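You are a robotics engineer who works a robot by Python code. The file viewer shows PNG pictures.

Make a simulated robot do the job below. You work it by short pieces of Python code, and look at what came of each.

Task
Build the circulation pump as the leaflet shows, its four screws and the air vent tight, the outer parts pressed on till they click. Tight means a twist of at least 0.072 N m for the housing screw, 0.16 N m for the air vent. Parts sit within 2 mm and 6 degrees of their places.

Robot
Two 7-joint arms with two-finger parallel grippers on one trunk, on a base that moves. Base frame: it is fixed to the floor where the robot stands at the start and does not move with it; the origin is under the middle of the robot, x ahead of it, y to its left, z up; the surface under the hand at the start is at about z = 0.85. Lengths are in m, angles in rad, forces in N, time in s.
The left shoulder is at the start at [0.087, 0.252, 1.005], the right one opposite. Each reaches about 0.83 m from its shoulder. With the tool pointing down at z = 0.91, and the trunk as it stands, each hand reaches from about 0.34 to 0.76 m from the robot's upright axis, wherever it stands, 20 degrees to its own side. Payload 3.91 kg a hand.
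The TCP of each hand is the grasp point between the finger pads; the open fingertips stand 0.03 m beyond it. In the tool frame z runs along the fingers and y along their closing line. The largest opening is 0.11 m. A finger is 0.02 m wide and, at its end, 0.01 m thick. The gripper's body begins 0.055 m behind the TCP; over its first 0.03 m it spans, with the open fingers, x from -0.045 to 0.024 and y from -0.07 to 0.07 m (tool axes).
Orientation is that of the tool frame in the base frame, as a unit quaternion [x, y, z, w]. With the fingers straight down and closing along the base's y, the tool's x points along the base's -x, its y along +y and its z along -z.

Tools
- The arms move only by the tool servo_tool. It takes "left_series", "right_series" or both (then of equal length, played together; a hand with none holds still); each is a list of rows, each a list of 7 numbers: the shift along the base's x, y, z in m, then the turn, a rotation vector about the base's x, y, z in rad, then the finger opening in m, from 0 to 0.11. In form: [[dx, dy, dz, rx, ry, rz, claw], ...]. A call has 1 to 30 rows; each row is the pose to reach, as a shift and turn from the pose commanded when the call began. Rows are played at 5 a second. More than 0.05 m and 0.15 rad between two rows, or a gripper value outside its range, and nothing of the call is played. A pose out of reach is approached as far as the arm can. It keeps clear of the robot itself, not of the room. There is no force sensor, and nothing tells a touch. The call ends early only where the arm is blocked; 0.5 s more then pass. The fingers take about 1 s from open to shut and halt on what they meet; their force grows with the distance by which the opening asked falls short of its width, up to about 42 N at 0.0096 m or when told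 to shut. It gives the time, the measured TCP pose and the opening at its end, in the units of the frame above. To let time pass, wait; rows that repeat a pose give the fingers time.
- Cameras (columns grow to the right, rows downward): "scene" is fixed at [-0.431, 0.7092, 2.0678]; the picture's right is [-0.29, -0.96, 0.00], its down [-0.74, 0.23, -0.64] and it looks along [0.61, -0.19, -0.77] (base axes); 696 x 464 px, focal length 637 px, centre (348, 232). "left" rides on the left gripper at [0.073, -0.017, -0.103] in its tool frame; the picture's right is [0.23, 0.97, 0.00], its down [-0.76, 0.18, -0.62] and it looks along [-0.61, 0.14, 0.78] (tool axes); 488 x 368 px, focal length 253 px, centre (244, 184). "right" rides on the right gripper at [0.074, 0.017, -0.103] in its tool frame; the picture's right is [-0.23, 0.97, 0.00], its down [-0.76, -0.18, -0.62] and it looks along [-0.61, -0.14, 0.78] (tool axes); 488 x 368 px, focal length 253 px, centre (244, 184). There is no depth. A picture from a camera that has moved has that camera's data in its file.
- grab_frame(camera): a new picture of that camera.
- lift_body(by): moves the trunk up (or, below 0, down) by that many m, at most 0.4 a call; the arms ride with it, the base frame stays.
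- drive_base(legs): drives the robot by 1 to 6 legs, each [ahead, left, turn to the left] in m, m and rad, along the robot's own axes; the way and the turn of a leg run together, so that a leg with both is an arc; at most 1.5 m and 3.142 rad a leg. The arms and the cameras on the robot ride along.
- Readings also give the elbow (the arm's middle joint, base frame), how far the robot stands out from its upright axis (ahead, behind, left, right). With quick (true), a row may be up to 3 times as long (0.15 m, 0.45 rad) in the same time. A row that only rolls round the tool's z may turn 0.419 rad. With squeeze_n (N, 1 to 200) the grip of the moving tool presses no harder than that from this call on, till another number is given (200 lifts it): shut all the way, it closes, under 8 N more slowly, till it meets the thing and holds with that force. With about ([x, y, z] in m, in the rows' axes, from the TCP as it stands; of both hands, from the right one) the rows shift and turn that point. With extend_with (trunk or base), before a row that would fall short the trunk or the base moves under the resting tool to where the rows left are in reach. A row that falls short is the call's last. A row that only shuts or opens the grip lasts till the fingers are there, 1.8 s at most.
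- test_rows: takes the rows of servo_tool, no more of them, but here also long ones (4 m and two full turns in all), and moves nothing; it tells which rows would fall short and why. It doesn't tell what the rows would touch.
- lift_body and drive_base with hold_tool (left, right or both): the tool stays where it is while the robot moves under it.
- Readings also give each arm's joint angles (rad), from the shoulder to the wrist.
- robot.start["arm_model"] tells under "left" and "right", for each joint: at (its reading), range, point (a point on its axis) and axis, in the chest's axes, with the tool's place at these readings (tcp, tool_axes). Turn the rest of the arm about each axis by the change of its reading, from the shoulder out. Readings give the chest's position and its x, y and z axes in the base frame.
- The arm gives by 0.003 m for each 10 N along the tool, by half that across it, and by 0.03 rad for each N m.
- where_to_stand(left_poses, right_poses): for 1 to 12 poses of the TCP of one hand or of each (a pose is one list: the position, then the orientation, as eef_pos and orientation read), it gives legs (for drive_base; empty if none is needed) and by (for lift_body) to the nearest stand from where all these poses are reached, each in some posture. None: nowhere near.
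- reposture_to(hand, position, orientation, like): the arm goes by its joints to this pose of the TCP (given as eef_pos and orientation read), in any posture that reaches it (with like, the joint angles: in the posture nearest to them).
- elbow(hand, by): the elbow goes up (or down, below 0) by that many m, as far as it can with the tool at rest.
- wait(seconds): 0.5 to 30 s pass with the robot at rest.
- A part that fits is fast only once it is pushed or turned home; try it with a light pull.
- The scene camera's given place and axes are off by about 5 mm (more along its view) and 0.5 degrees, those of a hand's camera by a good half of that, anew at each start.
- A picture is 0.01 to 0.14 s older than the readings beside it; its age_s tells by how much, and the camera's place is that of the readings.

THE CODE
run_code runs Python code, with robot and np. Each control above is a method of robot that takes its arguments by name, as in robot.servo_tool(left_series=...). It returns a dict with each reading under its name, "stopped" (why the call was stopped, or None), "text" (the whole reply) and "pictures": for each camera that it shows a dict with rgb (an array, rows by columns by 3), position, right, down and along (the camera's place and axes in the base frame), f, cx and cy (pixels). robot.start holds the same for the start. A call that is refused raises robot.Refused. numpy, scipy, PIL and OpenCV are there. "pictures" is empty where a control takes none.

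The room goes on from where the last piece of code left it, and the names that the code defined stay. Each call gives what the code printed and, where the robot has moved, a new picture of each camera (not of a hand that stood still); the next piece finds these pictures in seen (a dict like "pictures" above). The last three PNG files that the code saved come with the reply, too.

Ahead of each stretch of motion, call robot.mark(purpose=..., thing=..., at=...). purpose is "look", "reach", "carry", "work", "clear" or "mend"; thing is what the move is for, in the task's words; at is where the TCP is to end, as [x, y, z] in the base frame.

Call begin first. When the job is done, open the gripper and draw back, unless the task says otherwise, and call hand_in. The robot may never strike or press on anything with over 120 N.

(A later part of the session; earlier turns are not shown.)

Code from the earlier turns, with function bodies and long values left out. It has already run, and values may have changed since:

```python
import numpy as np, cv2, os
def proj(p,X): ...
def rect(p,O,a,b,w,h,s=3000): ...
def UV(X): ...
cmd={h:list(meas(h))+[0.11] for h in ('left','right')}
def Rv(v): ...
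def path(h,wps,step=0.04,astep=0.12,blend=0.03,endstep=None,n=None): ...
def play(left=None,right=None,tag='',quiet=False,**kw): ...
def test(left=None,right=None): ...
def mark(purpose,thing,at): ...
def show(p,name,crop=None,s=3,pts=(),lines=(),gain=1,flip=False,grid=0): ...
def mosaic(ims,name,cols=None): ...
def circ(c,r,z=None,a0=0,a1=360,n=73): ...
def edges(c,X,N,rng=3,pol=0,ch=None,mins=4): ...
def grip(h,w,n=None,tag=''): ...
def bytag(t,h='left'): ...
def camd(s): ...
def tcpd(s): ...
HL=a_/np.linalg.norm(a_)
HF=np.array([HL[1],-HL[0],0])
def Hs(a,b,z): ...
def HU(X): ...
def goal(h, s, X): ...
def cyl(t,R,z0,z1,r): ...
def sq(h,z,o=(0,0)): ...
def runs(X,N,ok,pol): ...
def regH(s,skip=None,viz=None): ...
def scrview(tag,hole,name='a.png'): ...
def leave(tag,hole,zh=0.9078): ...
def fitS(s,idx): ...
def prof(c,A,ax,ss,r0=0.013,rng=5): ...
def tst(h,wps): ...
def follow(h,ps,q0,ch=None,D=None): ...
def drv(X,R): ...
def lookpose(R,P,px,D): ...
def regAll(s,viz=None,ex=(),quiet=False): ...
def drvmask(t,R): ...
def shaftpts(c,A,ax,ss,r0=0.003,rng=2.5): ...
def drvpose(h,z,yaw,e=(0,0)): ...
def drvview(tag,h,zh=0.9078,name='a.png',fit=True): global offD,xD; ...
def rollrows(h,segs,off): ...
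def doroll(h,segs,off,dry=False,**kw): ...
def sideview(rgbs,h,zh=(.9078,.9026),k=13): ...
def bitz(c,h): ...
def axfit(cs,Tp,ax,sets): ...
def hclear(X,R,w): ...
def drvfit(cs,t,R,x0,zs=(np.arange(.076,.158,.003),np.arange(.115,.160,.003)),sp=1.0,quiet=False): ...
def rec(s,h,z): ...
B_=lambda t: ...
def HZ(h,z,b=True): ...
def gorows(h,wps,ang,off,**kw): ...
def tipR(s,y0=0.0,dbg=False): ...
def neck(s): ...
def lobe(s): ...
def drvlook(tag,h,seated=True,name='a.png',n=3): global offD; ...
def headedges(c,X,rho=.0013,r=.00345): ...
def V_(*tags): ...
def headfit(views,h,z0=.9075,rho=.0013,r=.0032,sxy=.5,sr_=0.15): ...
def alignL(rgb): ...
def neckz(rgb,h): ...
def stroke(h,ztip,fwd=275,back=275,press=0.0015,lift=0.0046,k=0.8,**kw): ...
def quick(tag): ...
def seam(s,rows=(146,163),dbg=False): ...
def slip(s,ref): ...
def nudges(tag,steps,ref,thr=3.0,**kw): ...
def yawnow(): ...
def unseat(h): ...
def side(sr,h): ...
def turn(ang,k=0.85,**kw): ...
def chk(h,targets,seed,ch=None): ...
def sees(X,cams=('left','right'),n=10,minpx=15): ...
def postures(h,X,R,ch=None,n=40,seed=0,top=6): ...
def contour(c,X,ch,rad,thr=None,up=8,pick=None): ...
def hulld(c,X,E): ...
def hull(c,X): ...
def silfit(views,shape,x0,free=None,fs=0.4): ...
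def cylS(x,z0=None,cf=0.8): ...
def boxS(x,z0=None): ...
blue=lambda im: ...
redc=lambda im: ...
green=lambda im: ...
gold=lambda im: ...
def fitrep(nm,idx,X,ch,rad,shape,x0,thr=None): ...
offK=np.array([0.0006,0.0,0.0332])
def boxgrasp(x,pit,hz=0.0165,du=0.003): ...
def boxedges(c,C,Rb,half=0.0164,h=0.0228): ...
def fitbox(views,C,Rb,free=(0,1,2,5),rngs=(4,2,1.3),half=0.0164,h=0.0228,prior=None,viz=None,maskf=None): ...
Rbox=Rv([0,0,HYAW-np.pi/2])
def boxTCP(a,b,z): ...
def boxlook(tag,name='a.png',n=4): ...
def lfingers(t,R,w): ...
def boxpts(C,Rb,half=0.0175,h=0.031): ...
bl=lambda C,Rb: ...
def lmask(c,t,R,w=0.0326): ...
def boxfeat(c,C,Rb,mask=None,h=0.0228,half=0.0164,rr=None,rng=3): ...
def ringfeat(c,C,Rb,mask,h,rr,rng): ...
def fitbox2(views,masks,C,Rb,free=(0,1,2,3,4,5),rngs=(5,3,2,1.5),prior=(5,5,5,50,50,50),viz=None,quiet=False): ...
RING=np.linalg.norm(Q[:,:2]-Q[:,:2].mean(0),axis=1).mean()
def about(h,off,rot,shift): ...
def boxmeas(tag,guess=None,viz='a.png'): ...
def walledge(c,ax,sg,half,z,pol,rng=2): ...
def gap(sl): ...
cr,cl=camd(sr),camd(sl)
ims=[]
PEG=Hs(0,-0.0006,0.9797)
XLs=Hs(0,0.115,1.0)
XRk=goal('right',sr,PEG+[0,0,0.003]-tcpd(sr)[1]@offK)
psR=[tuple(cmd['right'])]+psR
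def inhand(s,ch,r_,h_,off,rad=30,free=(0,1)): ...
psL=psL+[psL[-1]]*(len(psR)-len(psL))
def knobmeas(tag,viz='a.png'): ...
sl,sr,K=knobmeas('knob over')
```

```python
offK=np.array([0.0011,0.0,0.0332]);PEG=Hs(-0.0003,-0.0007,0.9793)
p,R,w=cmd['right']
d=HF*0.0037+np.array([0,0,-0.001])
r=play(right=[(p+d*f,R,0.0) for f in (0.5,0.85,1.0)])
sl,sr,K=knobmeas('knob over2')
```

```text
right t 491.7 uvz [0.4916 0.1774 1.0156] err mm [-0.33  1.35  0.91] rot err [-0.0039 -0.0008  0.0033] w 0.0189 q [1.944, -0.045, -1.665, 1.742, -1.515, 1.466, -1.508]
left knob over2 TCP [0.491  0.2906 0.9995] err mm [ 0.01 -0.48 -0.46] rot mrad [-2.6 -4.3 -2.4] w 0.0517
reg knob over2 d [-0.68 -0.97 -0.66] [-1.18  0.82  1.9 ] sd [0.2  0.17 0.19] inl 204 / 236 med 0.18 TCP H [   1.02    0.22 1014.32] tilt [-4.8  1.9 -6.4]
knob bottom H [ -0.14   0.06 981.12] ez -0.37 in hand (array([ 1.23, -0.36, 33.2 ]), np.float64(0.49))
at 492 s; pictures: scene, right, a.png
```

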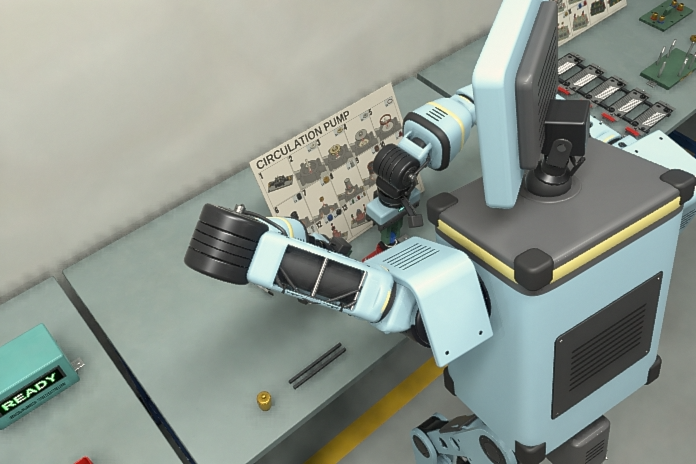

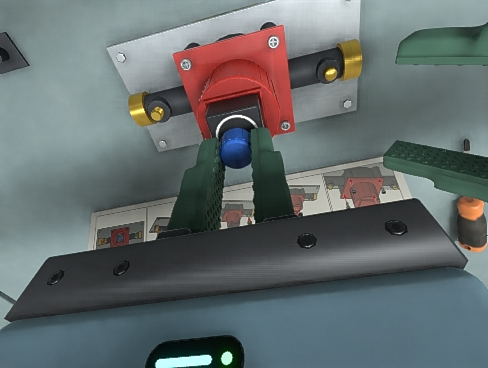

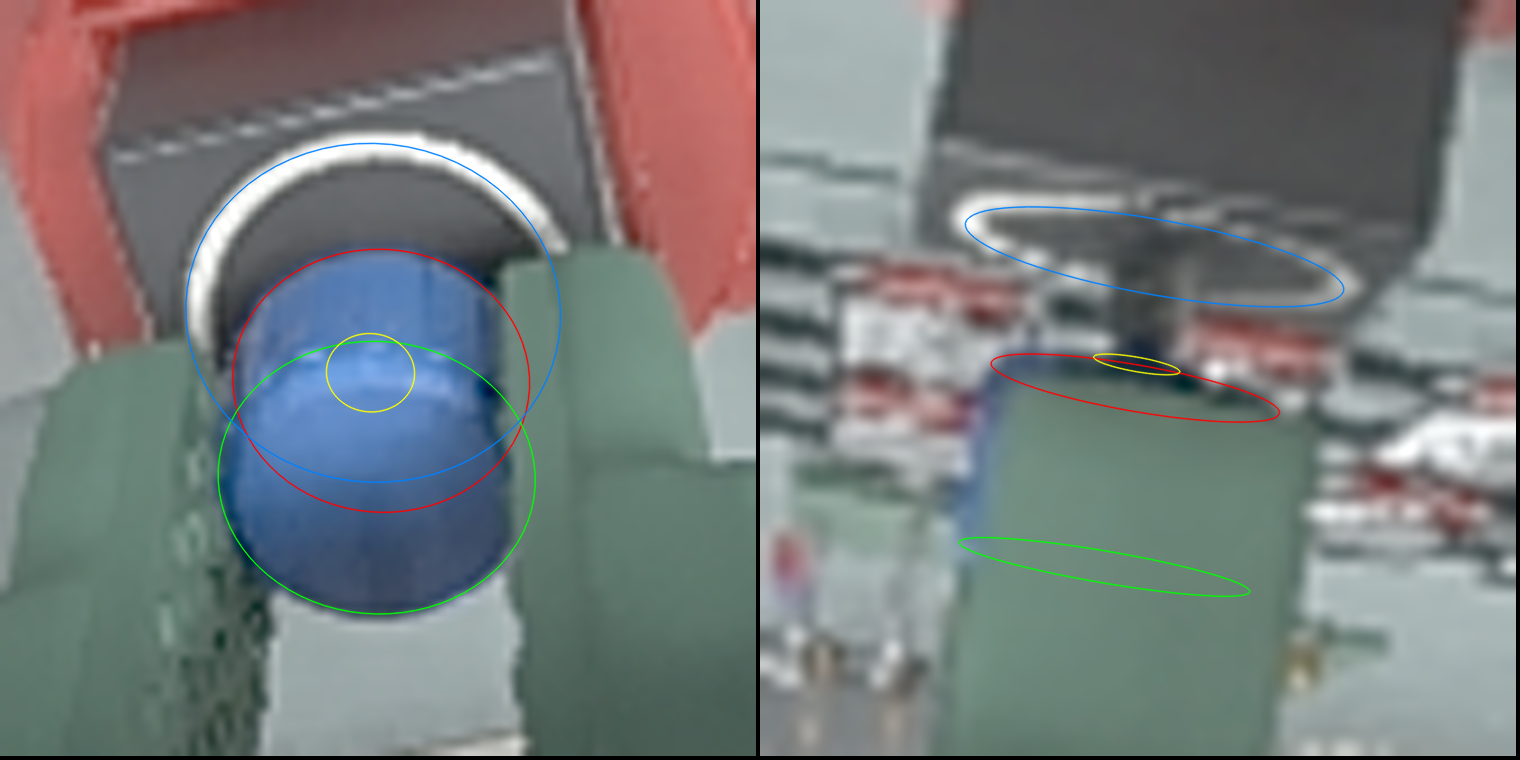

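```python
p,R,w=cmd['right']
ps=[(p-HL*0.0003+[0,0,-d],R,0.0) for d in (0.001,0.002,0.0033,0.0048,0.0063,0.0078)]
mark('carry','blue knob',ps[-1][0])
r=play(right=ps)
sl,sr,K=knobmeas('knob in1')
```

```text
right t 493.1 uvz [0.4909 0.1766 1.0071] err mm [-1.01  0.86  0.21] rot err [-0.0039 -0.0008  0.0033] w 0.0189 q [1.932, -0.047, -1.677, 1.74, -1.527, 1.456, -1.506]
left knob in1 TCP [0.491  0.2905 0.9996] err mm [-0.05 -0.62 -0.4 ] rot mrad [-2.6 -4.3 -2.3] w 0.0517
reg knob in1 d [-0.24 -0.74 -0.29] [-1.29  0.52  1.66] sd [0.18 0.16 0.17] inl 200 / 230 med 0.19 TCP H [   0.92    0.2  1006.53] tilt [-5.2  1.1 -6.6]
knob bottom H [ -0.22   0.02 973.33] ez -0.36 in hand (array([ 1.04, -0.28, 33.2 ]), np.float64(0.4))
at 493 s; pictures: scene, right, a.png
```

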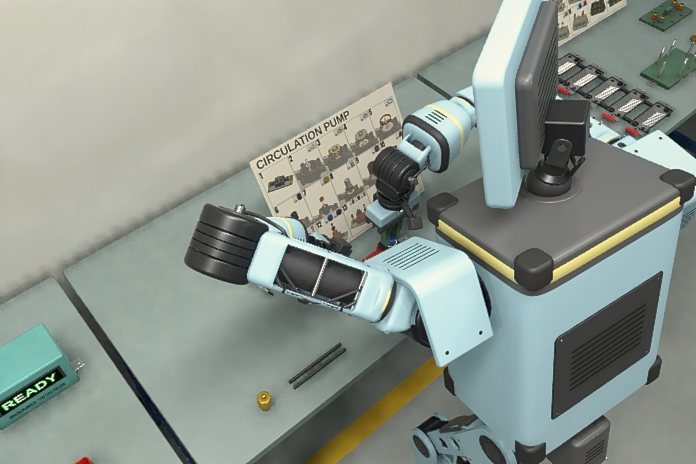

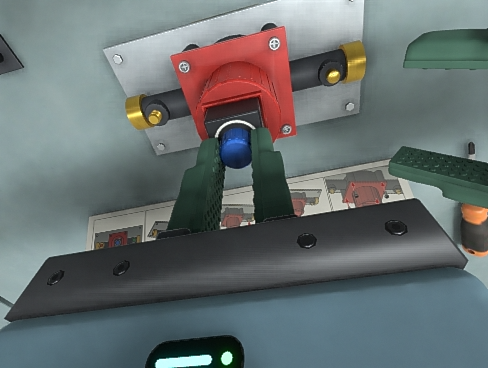

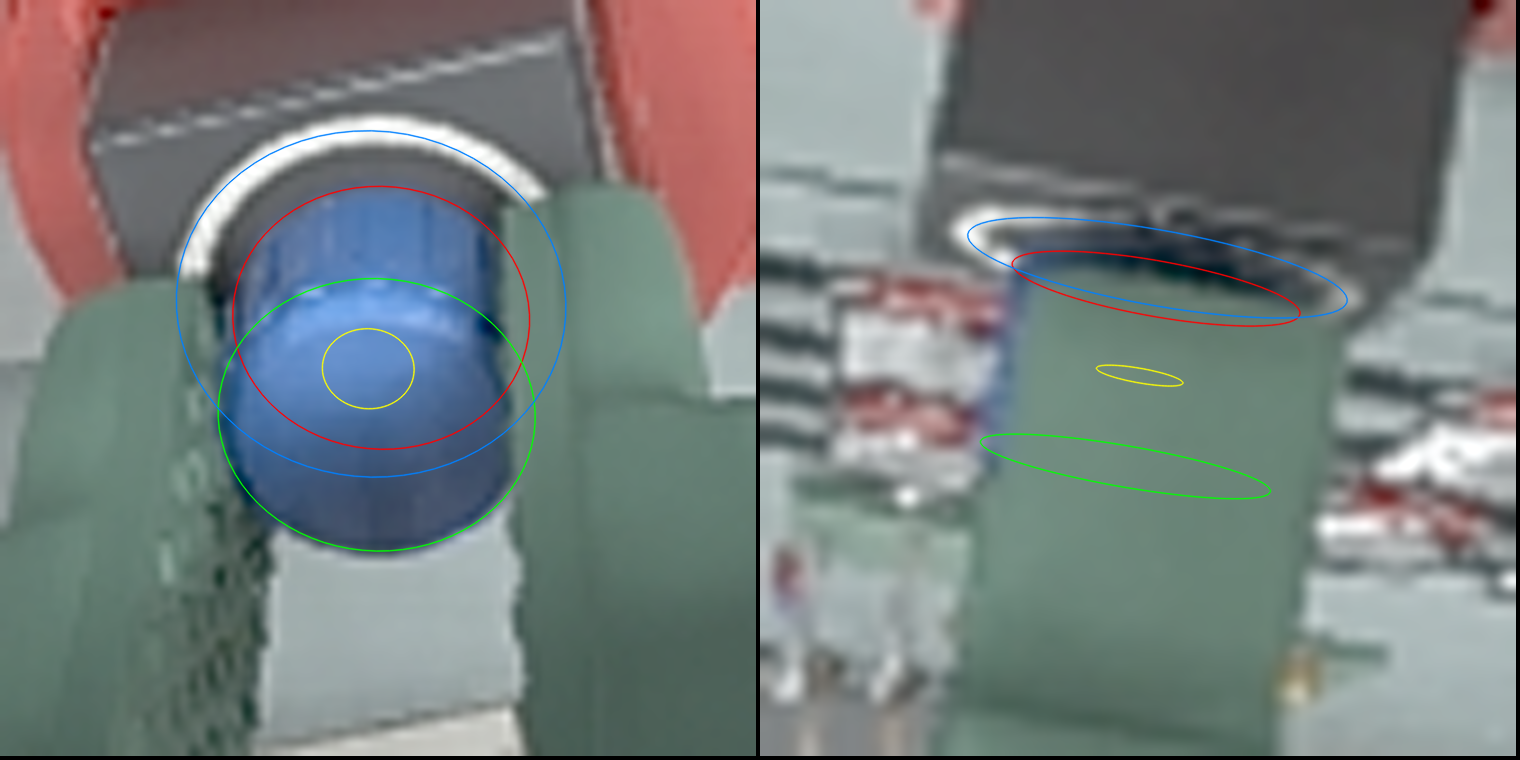

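```python
p,R,w=cmd['right'];pK0=p.copy()
ps=[(p+[0,0,-d],R,0.0) for d in (0.001,0.003,0.0055,0.008,0.0105)]
mark('work','blue knob',ps[-1][0])
r=play(right=ps,squeeze_n=42)
sl,sr,K=knobmeas('knob press')
```

```text
right t 494.2 uvz [0.4909 0.1774 1.0061] err mm [-1.    1.62  9.71] rot err [0.002  0.0004 0.0014] w 0.0188 q [1.927, -0.045, -1.679, 1.738, -1.531, 1.452, -1.511]
left knob press TCP [0.4897 0.291  0.9997] err mm [-1.3  -0.11 -0.26] rot mrad [-2.7 -3.8 -2.2] w 0.0517
reg knob press d [-0.32 -0.85 -0.8 ] [-0.85  0.59  2.19] sd [0.18 0.17 0.19] inl 205 / 235 med 0.22 TCP H [   0.41    0.04 1005.49] tilt [ 0.2  0.4 -6.5]
knob bottom H [ -0.7    0.04 972.29] ez 9.1 in hand (array([ 1.02, -0.34, 33.2 ]), np.float64(0.4))
at 494 s; pictures: scene, a.png
```

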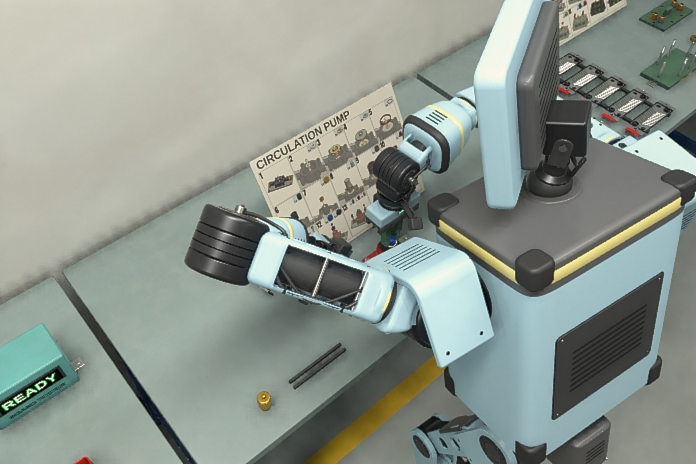

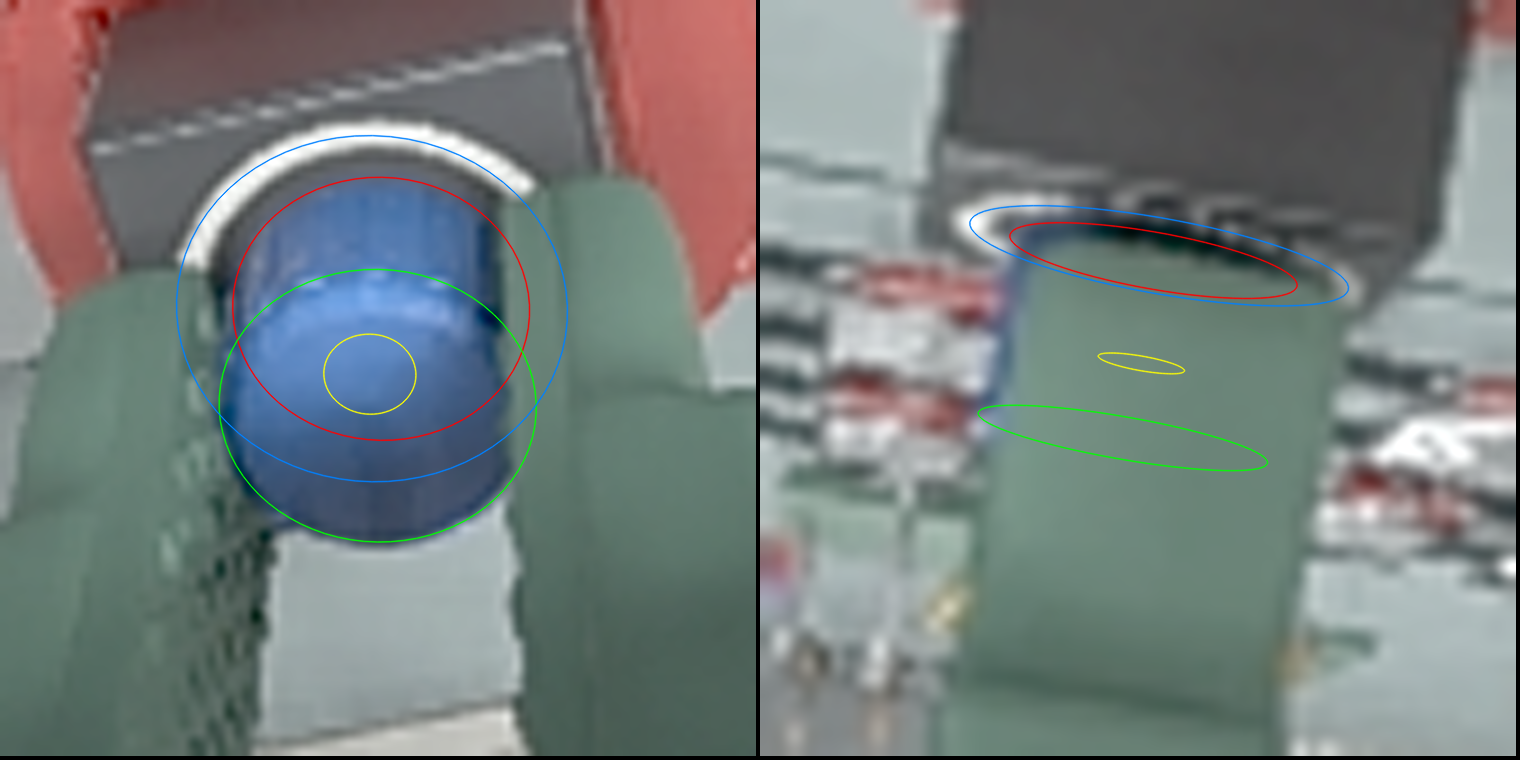

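```python
p,R,w=cmd['right'];pn=p+[0,0,0.0085]
r=play(right=[(p+(pn-p)*f,R,0.0) for f in (0.4,0.75,1.0)],quiet=True)
ps=[(pn+[0,0,d],R,0.0) for d in (0.0005,0.002,0.0035,0.005,0.006)]
mark('work','blue knob',ps[-1][0])
r=play(right=ps,squeeze_n=3)
sl,sr,K=knobmeas('knob pull')
cr=camd(sr);E=contour(cr,Hs(0,0,0.98),blue,30);uvc=UV(PEG)*1e3
x,m=silfit([(cr,E)],lambda x:cylS([x[0],x[1],10,13],z0=x[2]/1e3),[uvc[0],uvc[1],973],free=[1,2]);print('knob bottom z with a fixed',x,m)
s_=bytag('knob press','right');cr=camd(s_);E=contour(cr,Hs(0,0,0.98),blue,30)
x,m=silfit([(cr,E)],lambda x:cylS([x[0],x[1],10,13],z0=x[2]/1e3),[uvc[0],uvc[1],973],free=[1,2]);print('pressed',x,m)
```

```text
right t 496.3 uvz [0.4926 0.1752 1.0119] err mm [ 0.76 -0.59  1.01] rot err [ 0.      0.     -0.0049] w 0.0193 q [1.936, -0.038, -1.669, 1.744, -1.524, 1.459, -1.504]
left knob pull TCP [0.4906 0.2903 1.0006] err mm [-0.46 -0.78  0.59] rot mrad [-3.1 -3.6 -2.3] w 0.0517
reg knob pull d [-0.33 -0.66 -0.59] [-0.97  0.85  2.03] sd [0.18 0.17 0.18] inl 199 / 227 med 0.18 TCP H [   2.76   -1.24 1010.21] tilt [  1.    1.2 -13.9]
knob bottom H [  1.62  -1.21 977.01] ez -0.68 in hand (array([ 1.24, -0.38, 33.2 ]), np.float64(0.34))
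knob bottom z with a fixed [489.4484 175.2137 980.1191] 0.36264996948769124
pressed [489.4484 175.6761 971.7931] 0.43266443838873414
at 496 s; pictures: scene, right, a.png
```

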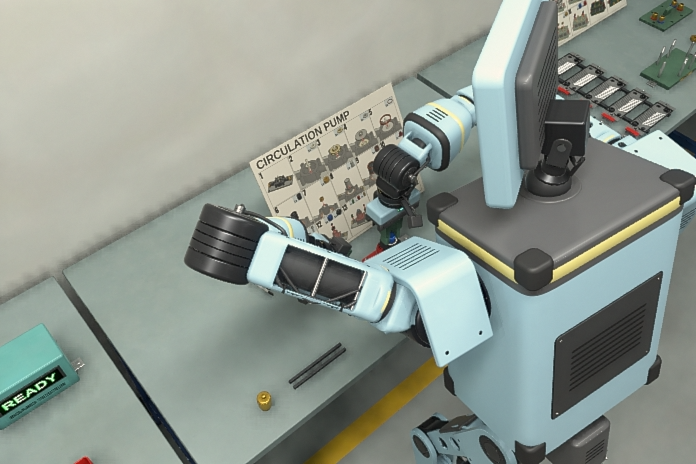

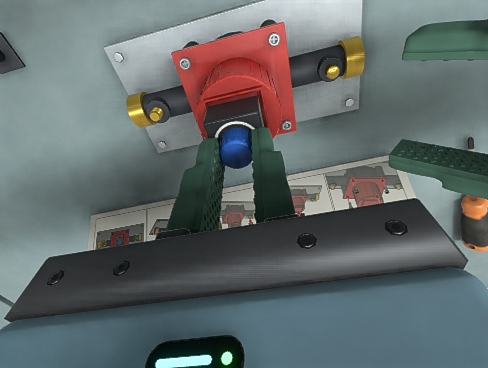

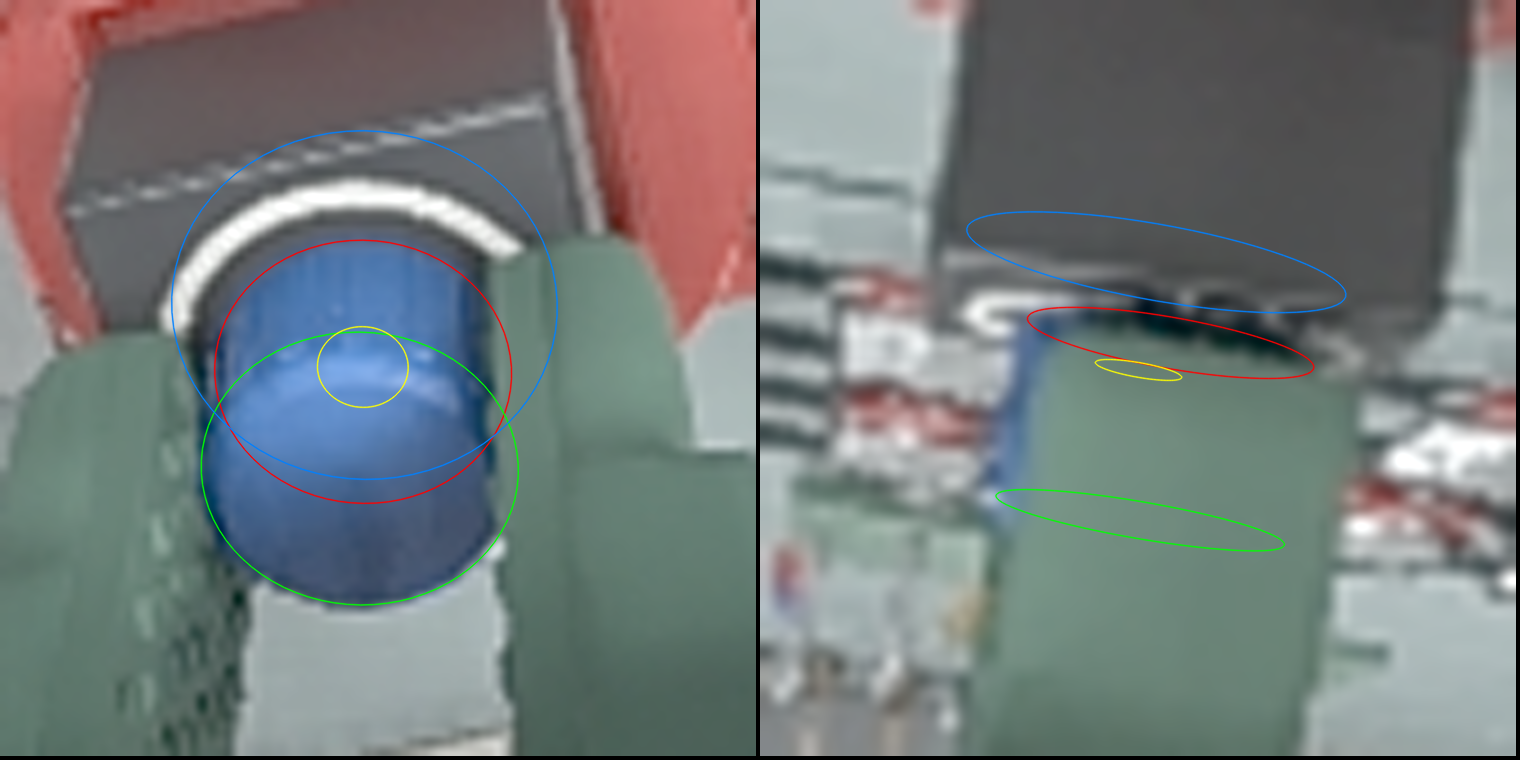

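```python
mark('mend','terminal box',cmd['right'][0])
r=grip('right',0.0,42)
sl,sr=boxlook('box out',n=6)
exb=[boxpts(Hs(0,0,.948),Rbox,h=0.04)]
regAll(sr,ex=exb);regAll(sl,ex=exb);cr,cl=camd(sr),camd(sl)
ur=proj(cr,Hs(0,0,0.96));ul=proj(cl,Hs(0,0,0.965))
s0=bytag('knob press');c0=camd(s0);s0r=bytag('knob press','right');c0r=camd(s0r);u0=proj(c0r,Hs(0,0,0.96))
mosaic([show(cr,None,(ur[0]-45,ur[1]-35,ur[0]+45,ur[1]+45),8,gain=1.8,lines=[sq(0.0195,0.952)]),show(cl,None,(ul[0]-36,ul[1]-32,ul[0]+36,ul[1]+32),10,gain=1.8,lines=[sq(0.0195,0.952)]),
 show(c0r,None,(u0[0]-45,u0[1]-35,u0[0]+45,u0[1]+45),8,gain=1.8,lines=[sq(0.0195,0.952)]),show(c0,None,(ul[0]-36,ul[1]-32,ul[0]+36,ul[1]+32),10,gain=1.8,lines=[sq(0.0195,0.952)])],'a.png',2)
```

```text
right t 497.0 uvz [0.4914 0.1744 1.0105] err mm [-0.46 -1.36 -0.39] rot err [ 0.0024 -0.0016  0.0014] w 0.0185 q [1.936, -0.04, -1.669, 1.744, -1.524, 1.459, -1.51]
left box out TCP [0.4905 0.2903 1.0004] err mm [-0.5  -0.76  0.44] rot mrad [-3.1 -3.5 -2.2] w 0.0517
reg box out d [ 0.28 -0.31 -0.4 ] [-0.68  0.07  1.8 ] sd [0.18 0.17 0.18] inl 205 / 233 med 0.19 TCP H [   1.87   -0.84 1010.32] tilt [ 0.9 -0.8 -7.4]
reg box out d [ 0.29  0.27 -1.25] [ 0.73 -0.02  0.18] sd [0.27 0.29 0.22] inl 152 / 196 med 0.28 TCP H [ -0.2  114.51 999.19] tilt [ -609.1  -606.3 -1498. ]
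at 497 s; pictures: scene, a.png
```

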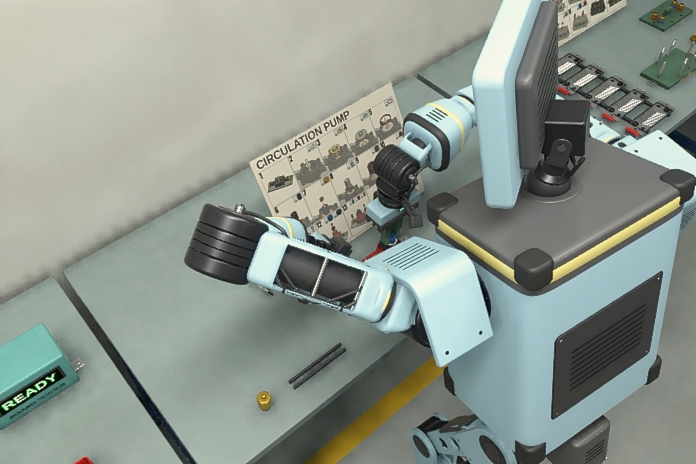

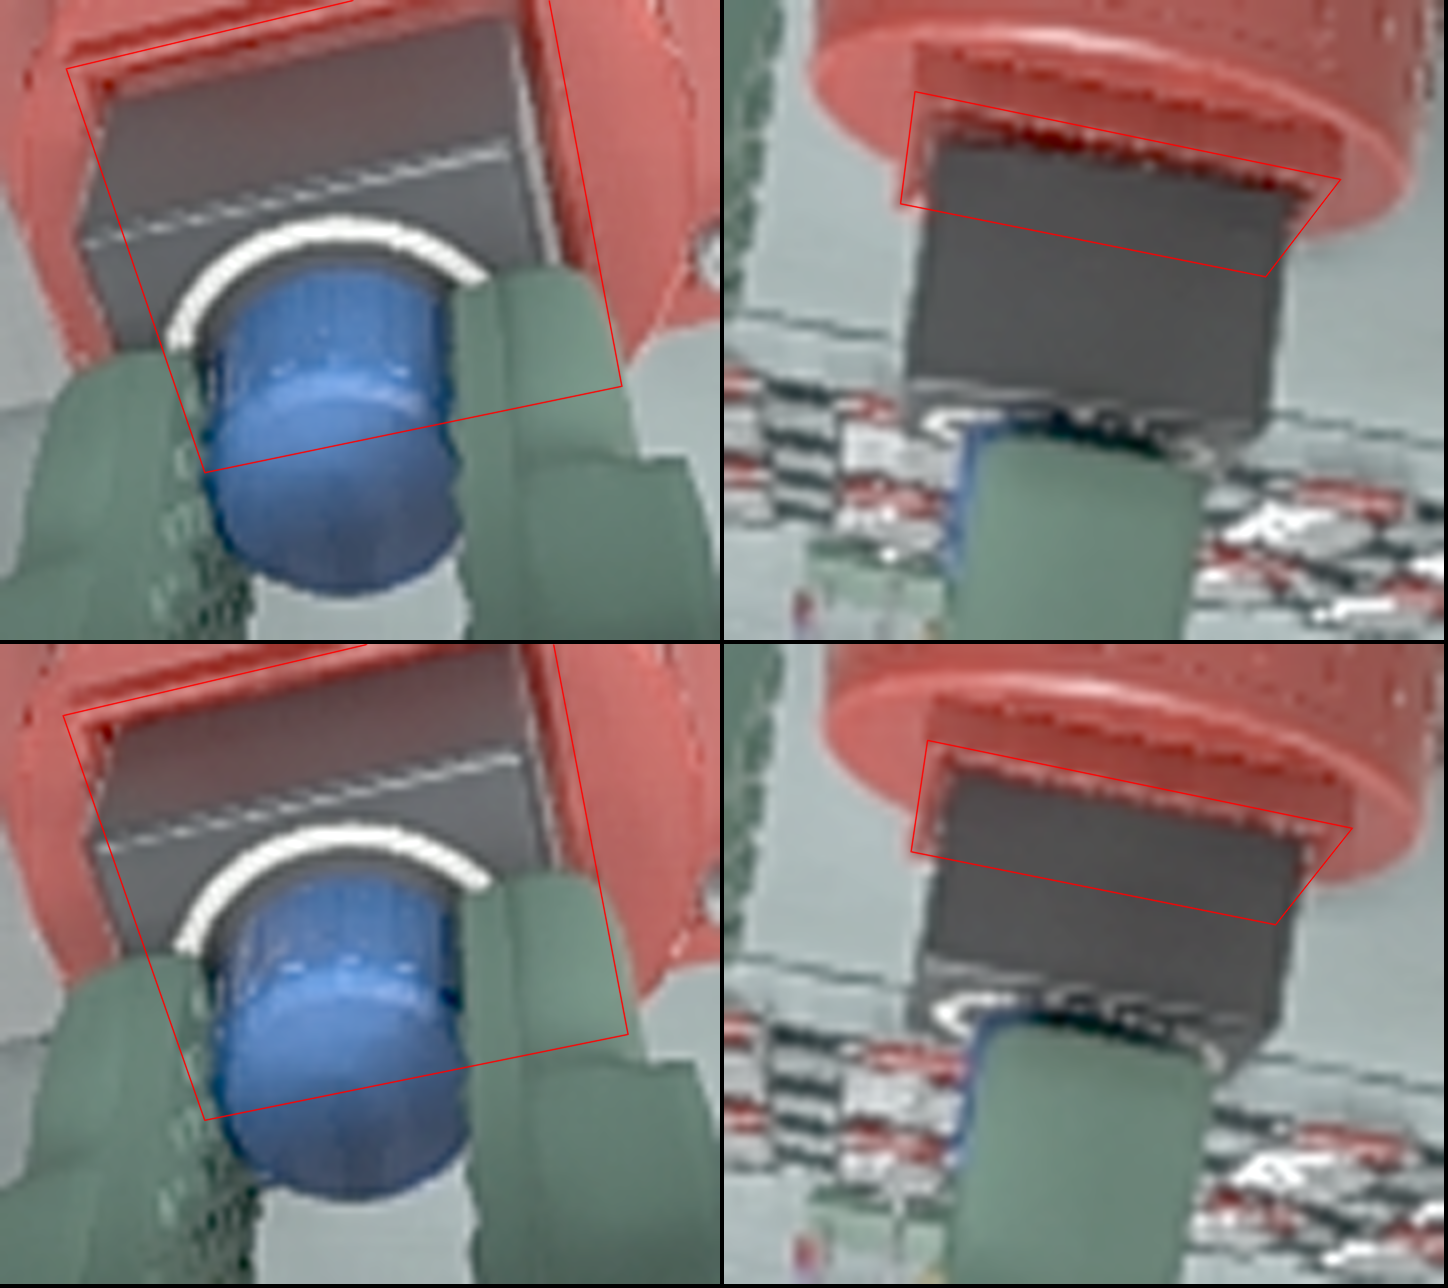

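```python
def rmask(c,t,R,w=0.019,K=None):
    M=np.zeros((368,488),np.uint8)
    L=[np.array([t+R@[x,sg*y,z] for x in (-.0098,.0098) for y in (w/2,w/2+0.011) for z in (0.0305,-0.03)]) for sg in (1,-1)]+[cyl(t+R@offK,np.eye(3),0,0.013,0.0102)]
    for X in L: cv2.fillConvexPoly(M,cv2.convexHull(np.round(proj(c,X)).astype(np.int32)),1)
    return cv2.dilate(M,np.ones((3,3),np.uint8))
def boxfeat3(c,C,Rb,mask,rng,half=0.0169,h=0.0232,er=0.0013):
    """edges of a box with rounded edges: silhouettes, plus the ring"""
    D=[]
    for P_,N_,kk in boxedges(c,C,Rb,half,h):
        if kk==2: continue
        X=C+P_@Rb.T;nn=np.cross(X[-1]-X[0],X[0]-c['position']);nn/=np.linalg.norm(nn);nn*=np.sign(nn@(X[0]-C-Rb[:,2]*h/2))
        P_=P_-er*N_+er*(Rb.T@nn);X=C+P_@Rb.T;uv=proj(c,X);tg=uv[-1]-uv[0]
        if np.linalg.norm(tg)<4: continue
        tg/=np.linalg.norm(tg);n=np.array([tg[1],-tg[0]]);bottom=N_[2]<0
        if bottom and C[2]<0.9528: continue
        for e in edges(c,X,np.tile(nn,(len(X),1)),rng,1,[2.5,-1.25,-1.25] if bottom else [2,0.5,0.5],5):
            if mask is not None and mask[int(e[1]),int(e[0])]: continue
            D.append((P_[np.argmin(np.abs((uv-e)@tg))],n,e))
    return D+ringfeat(c,C,Rb,mask,h,RING,rng)
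_bf=boxfeat
boxfeat=lambda c,C,Rb,m,rng=3:boxfeat3(c,C,Rb,m,rng)
def boxK(sl,sr,guess,viz='a.png',**kw):
    cr,cl=camd(sr),camd(sl);t,R=tcpd(sr)
    return fitbox2([cr,cl],[rmask(cr,t,R),rmask(cl,t,R)],*guess,viz=viz,rngs=(3,2,1.5),**kw)
C0_,R0b=boxK(s0,s0r,(Hs(0,0,0.9483),Rbox),viz='b.png')
C1,R1=boxK(sl,sr,(Hs(0,-0.0008,0.9532),Rv(HL*0.03)@Rbox))
```

```text
box H [ -0.56   0.7  948.36] rot [20.4 13.3 13.3] med 0.17 89
box H [ -0.83   1.06 952.78] rot [71.8 74.6 11.1] med 0.16 82
at 497 s; pictures: b.png, a.png
```

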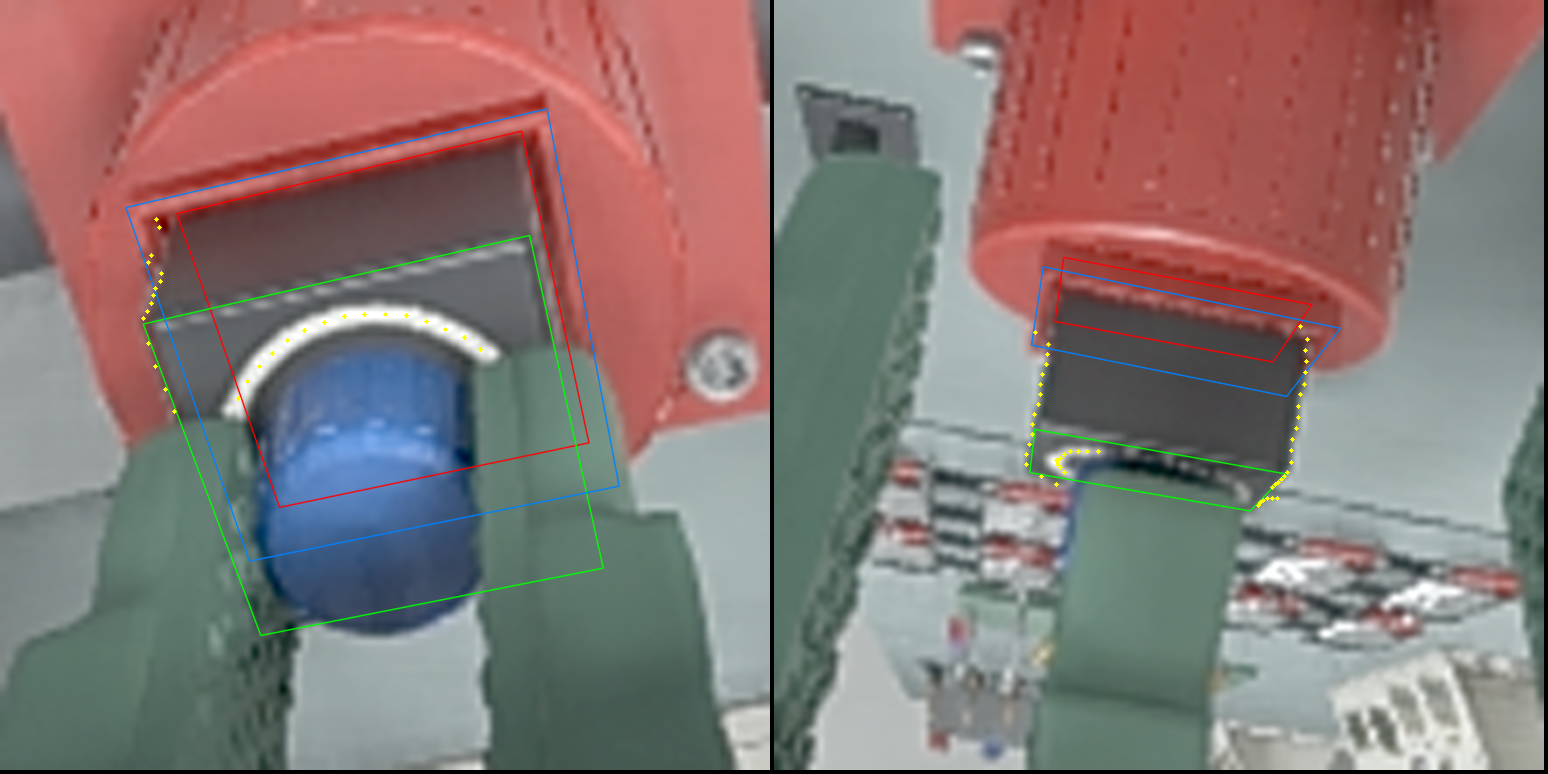

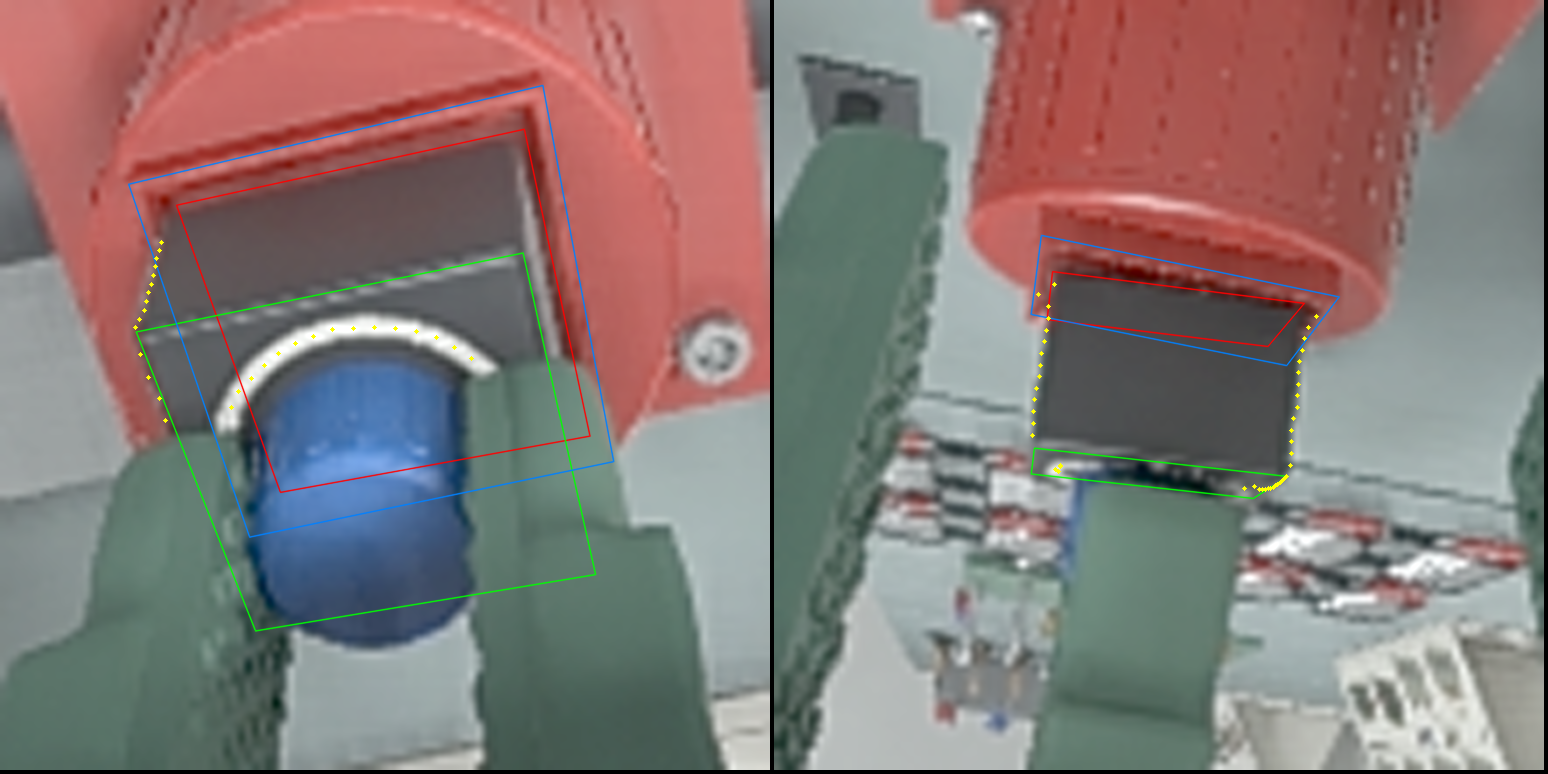

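```python
p,R,w=cmd['right']
ps=[(p+[0,0,d]-HF*0.0008*d/0.007,R,0.0) for d in (0.002,0.0045,0.0062,0.007)]
mark('mend','terminal box',ps[-1][0])
r=play(right=ps)
def boxK2(tag,guess,viz='a.png'):
    sl,sr=boxlook(tag,n=6);exb=[boxpts(Hs(0,0,.948),Rbox,h=0.045)]
    regAll(sr,ex=exb);regAll(sl,ex=exb,quiet=True)
    C1,R1=boxK(sl,sr,guess,viz=viz);t,R=tcpd(sr)
    print('box top centre in tool',np.round(R.T@(C1+R1[:,2]*0.0232-t)*1e3,2),'knob in hand',inhand(sr,blue,0.01,0.013,offK),'ez',round((t-cmd['right'][0])[2]*1e3,2))
    return sl,sr,C1,R1
t0,R0t=tcpd(s0r);print('pressed: top in tool',np.round(R0t.T@(C0_+R0b[:,2]*0.0232-t0)*1e3,2))
sl,sr,C1,R1=boxK2('box clear',(Hs(0,0,0.96),Rv(HL*0.04+HF*0.04)@Rbox))
```

```text
right t 498.1 uvz [0.4916 0.1773 1.0163] err mm [ 0.52  1.51 -1.59] rot err [ 0.0024 -0.0016  0.0014] w 0.0185 q [1.944, -0.042, -1.658, 1.744, -1.513, 1.468, -1.508]
pressed: top in tool [ 0.64  0.19 33.94]
left box clear TCP [0.4906 0.2904 1.0003] err mm [-0.48 -0.71  0.34] rot mrad [-3.1 -3.4 -2.2] w 0.0517
reg box clear d [-0.47 -1.35  0.1 ] [-1.25  0.46  1.45] sd [0.19 0.18 0.19] inl 202 / 232 med 0.18 TCP H [   1.26    0.14 1016.43] tilt [-0.  -0.4 -7.6]
box H [ -1.08   1.26 959.51] rot [34.3 54.2  9.4] med 0.26 120
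box top centre in tool [ 1.08  0.35 33.77] knob in hand (array([ 1.29, -0.14, 33.2 ]), np.float64(0.35)) ez -1.46
at 498 s; pictures: scene, right, a.png
```

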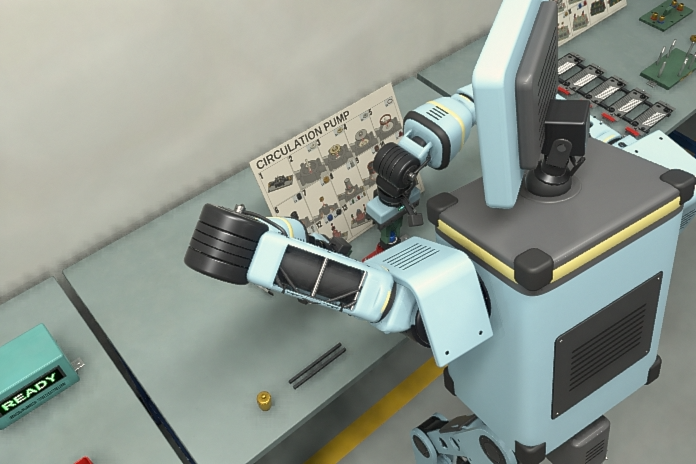

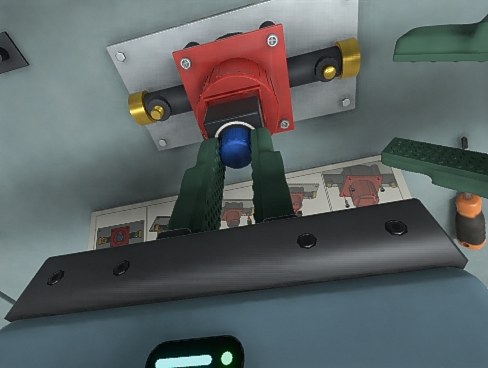

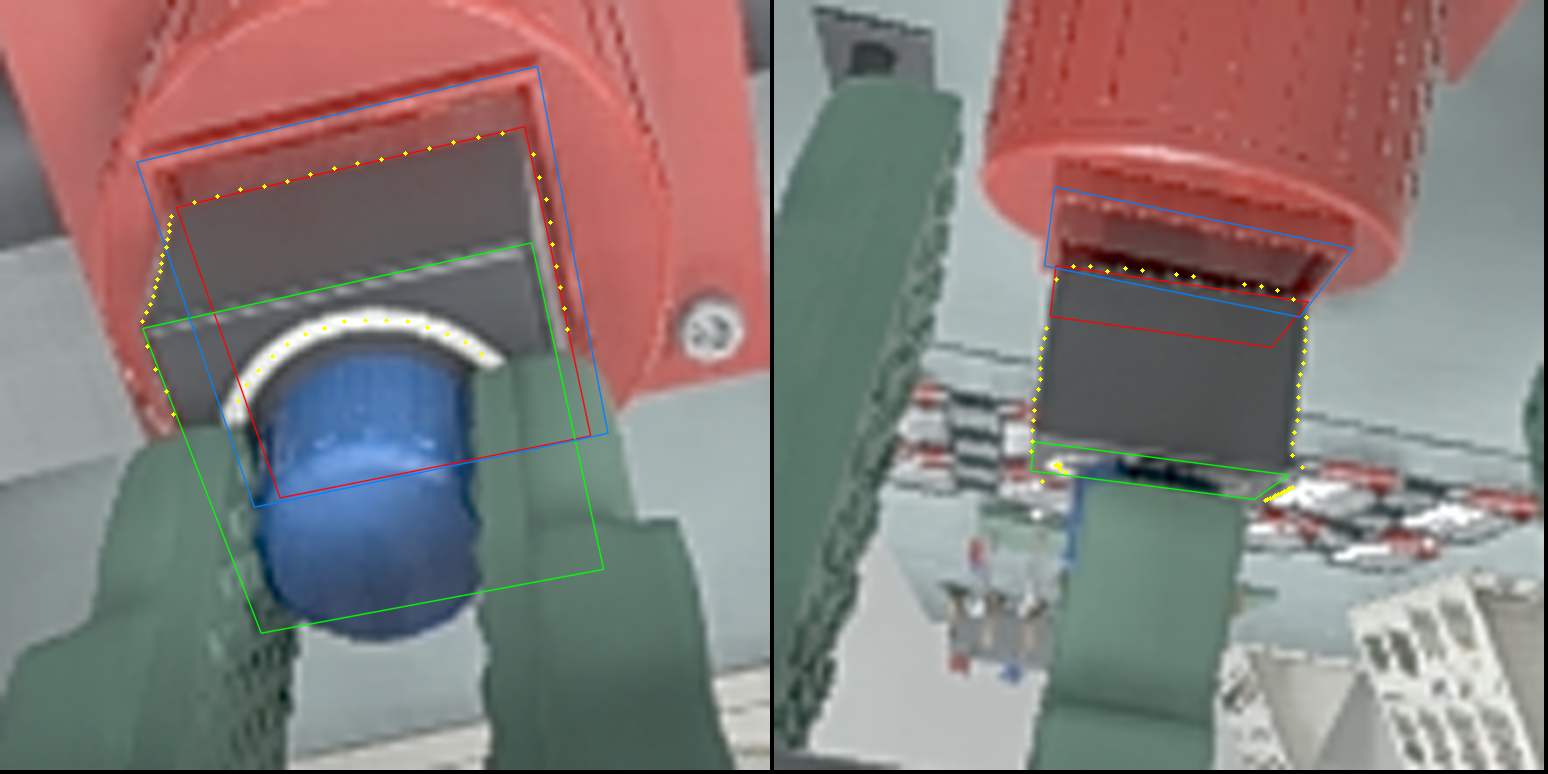

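```python
t,R=tcpd(sr);offB2=R.T@(C1-t);RB2=R.T@R1
rot=-0.048*HL-0.022*HF-np.array([0,0,0.003]);sh=HF*0.0007-HL*0.001
ps=[about('right',offB2,rot*f,sh*f+np.array([0,0,-dz])) for f,dz in ((0.4,0.001),(0.8,0.003),(1,0.005),(1,0.0062))]
mark('mend','terminal box',ps[-1][0])
r=play(right=ps)
sl,sr,C1,R1=boxK2('box again1',(Hs(-0.0002,0.0003,0.954),Rbox))
```

```text
right t 499.1 uvz [0.4885 0.1764 1.0131] err mm [-0.58  0.33  1.35] rot err [-0.0014  0.0053  0.0043] w 0.0185 q [1.955, -0.056, -1.681, 1.768, -1.552, 1.468, -1.464]
left box again1 TCP [0.4906 0.2904 1.0003] err mm [-0.46 -0.67  0.28] rot mrad [-3.1 -2.4 -3.2] w 0.0517
reg box again1 d [-0.35 -0.56 -1.18] [-1.   0.9  1.6] sd [0.19 0.17 0.18] inl 197 / 226 med 0.2 TCP H [  -1.87   -0.29 1011.37] tilt [-22.8 -42.1  -9.1]
box H [ -2.37   0.06 953.52] rot [38.5 43.7 10.3] med 0.26 121
box top centre in tool [ 0.94  0.25 34.68] knob in hand (array([ 1.22, -0.31, 33.2 ]), np.float64(0.4)) ez -0.38
at 499 s; pictures: scene, right, a.png
```

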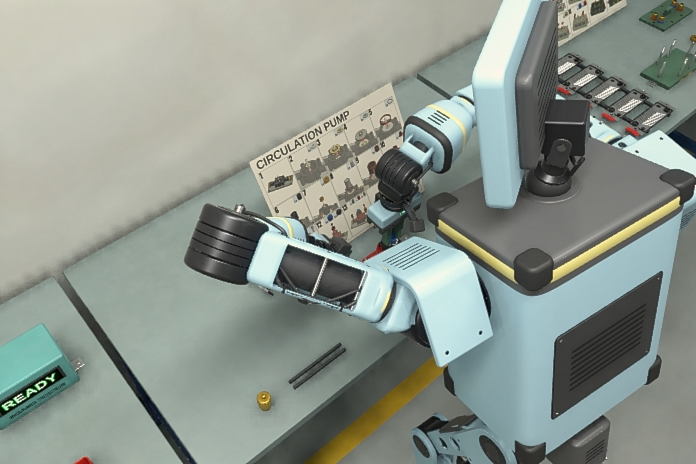

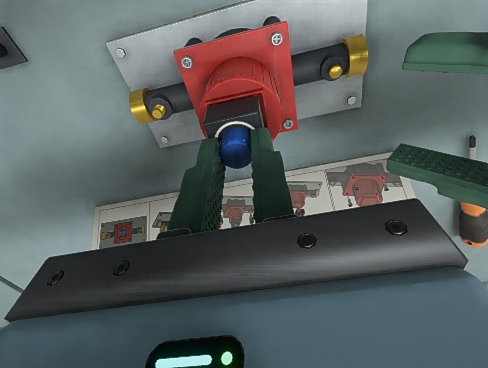

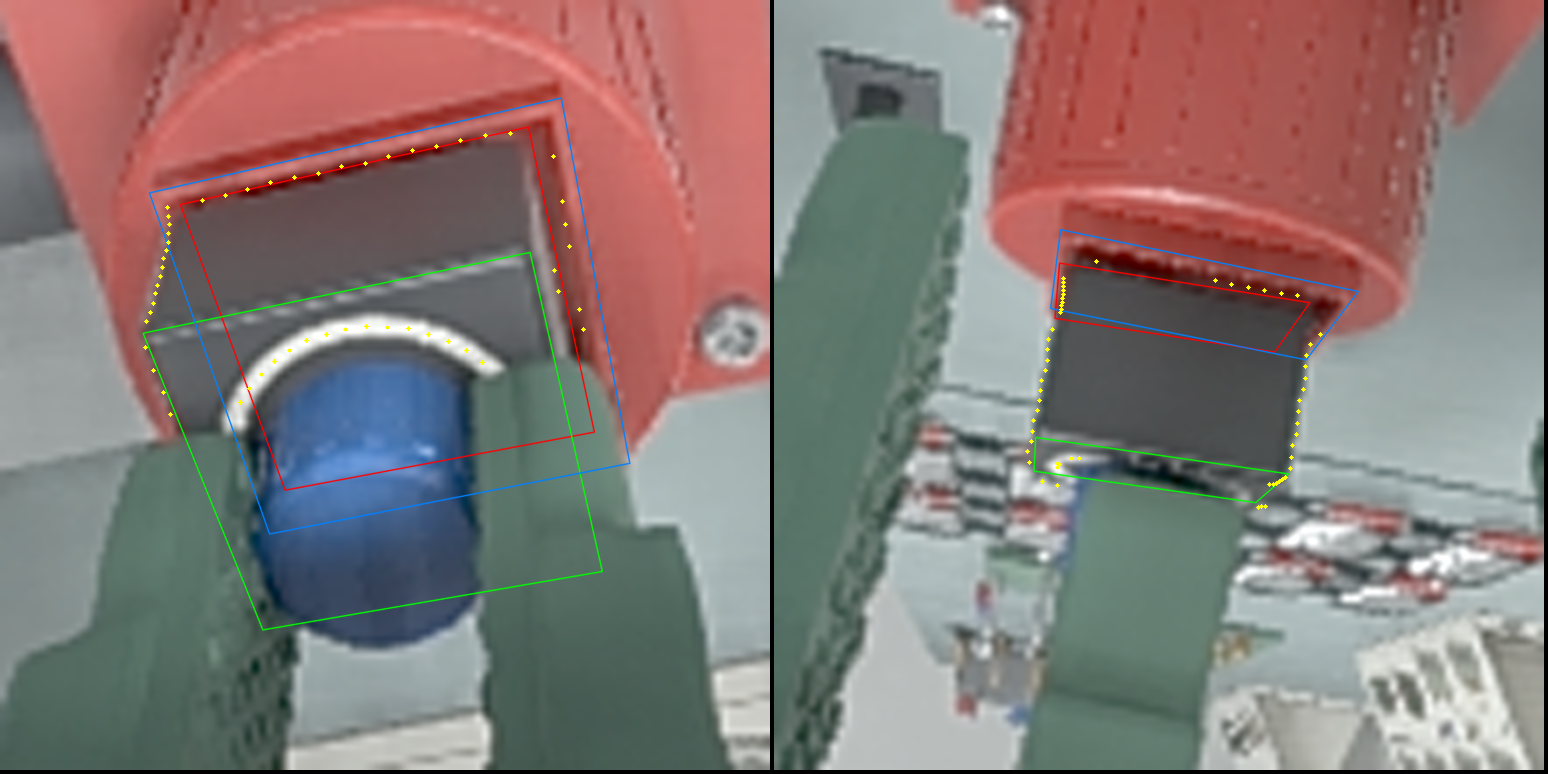

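```python
tags=['knob press','knob pull','box out','box clear','box again1']
ims=[]
ref=bytag('box clear','right');cref=camd(ref)
for tg in tags:
    s=bytag(tg,'right');ims.append(show(s,None,(203,95,275,175),7,gain=1.8,lines=[np.array([[203,122],[275,122.]]),np.array([[222,95],[222,175.]]),np.array([[203,167],[275,167.]])]))
mosaic(ims,'a.png',3)
ims=[]
for tg in tags:
    s=bytag(tg,'left');c_=camd(s);uv=proj(c_,Hs(0,0,0.966))
    # side view, rectified to the plane of the near face
    ims.append(rect(c_,Hs(-0.026,0.0169,0.992),HF,np.array([0,0,-1.]),0.052,0.05,9500))
    a=ims[-1];a[:]=(255*(a/255.)**(1/1.8)).astype(np.uint8)
    for x in (-0.0169,0.0169): cv2.line(a,(int((x+0.026)*9500),0),(int((x+0.026)*9500),a.shape[0]),(255,255,0),1)
    for z in (0.9715,0.952): cv2.line(a,(0,int((0.992-z)*9500)),(a.shape[1],int((0.992-z)*9500)),(0,255,0),1)
mosaic(ims,'b.png',3)
```

```text
at 499 s; pictures: a.png, b.png
```

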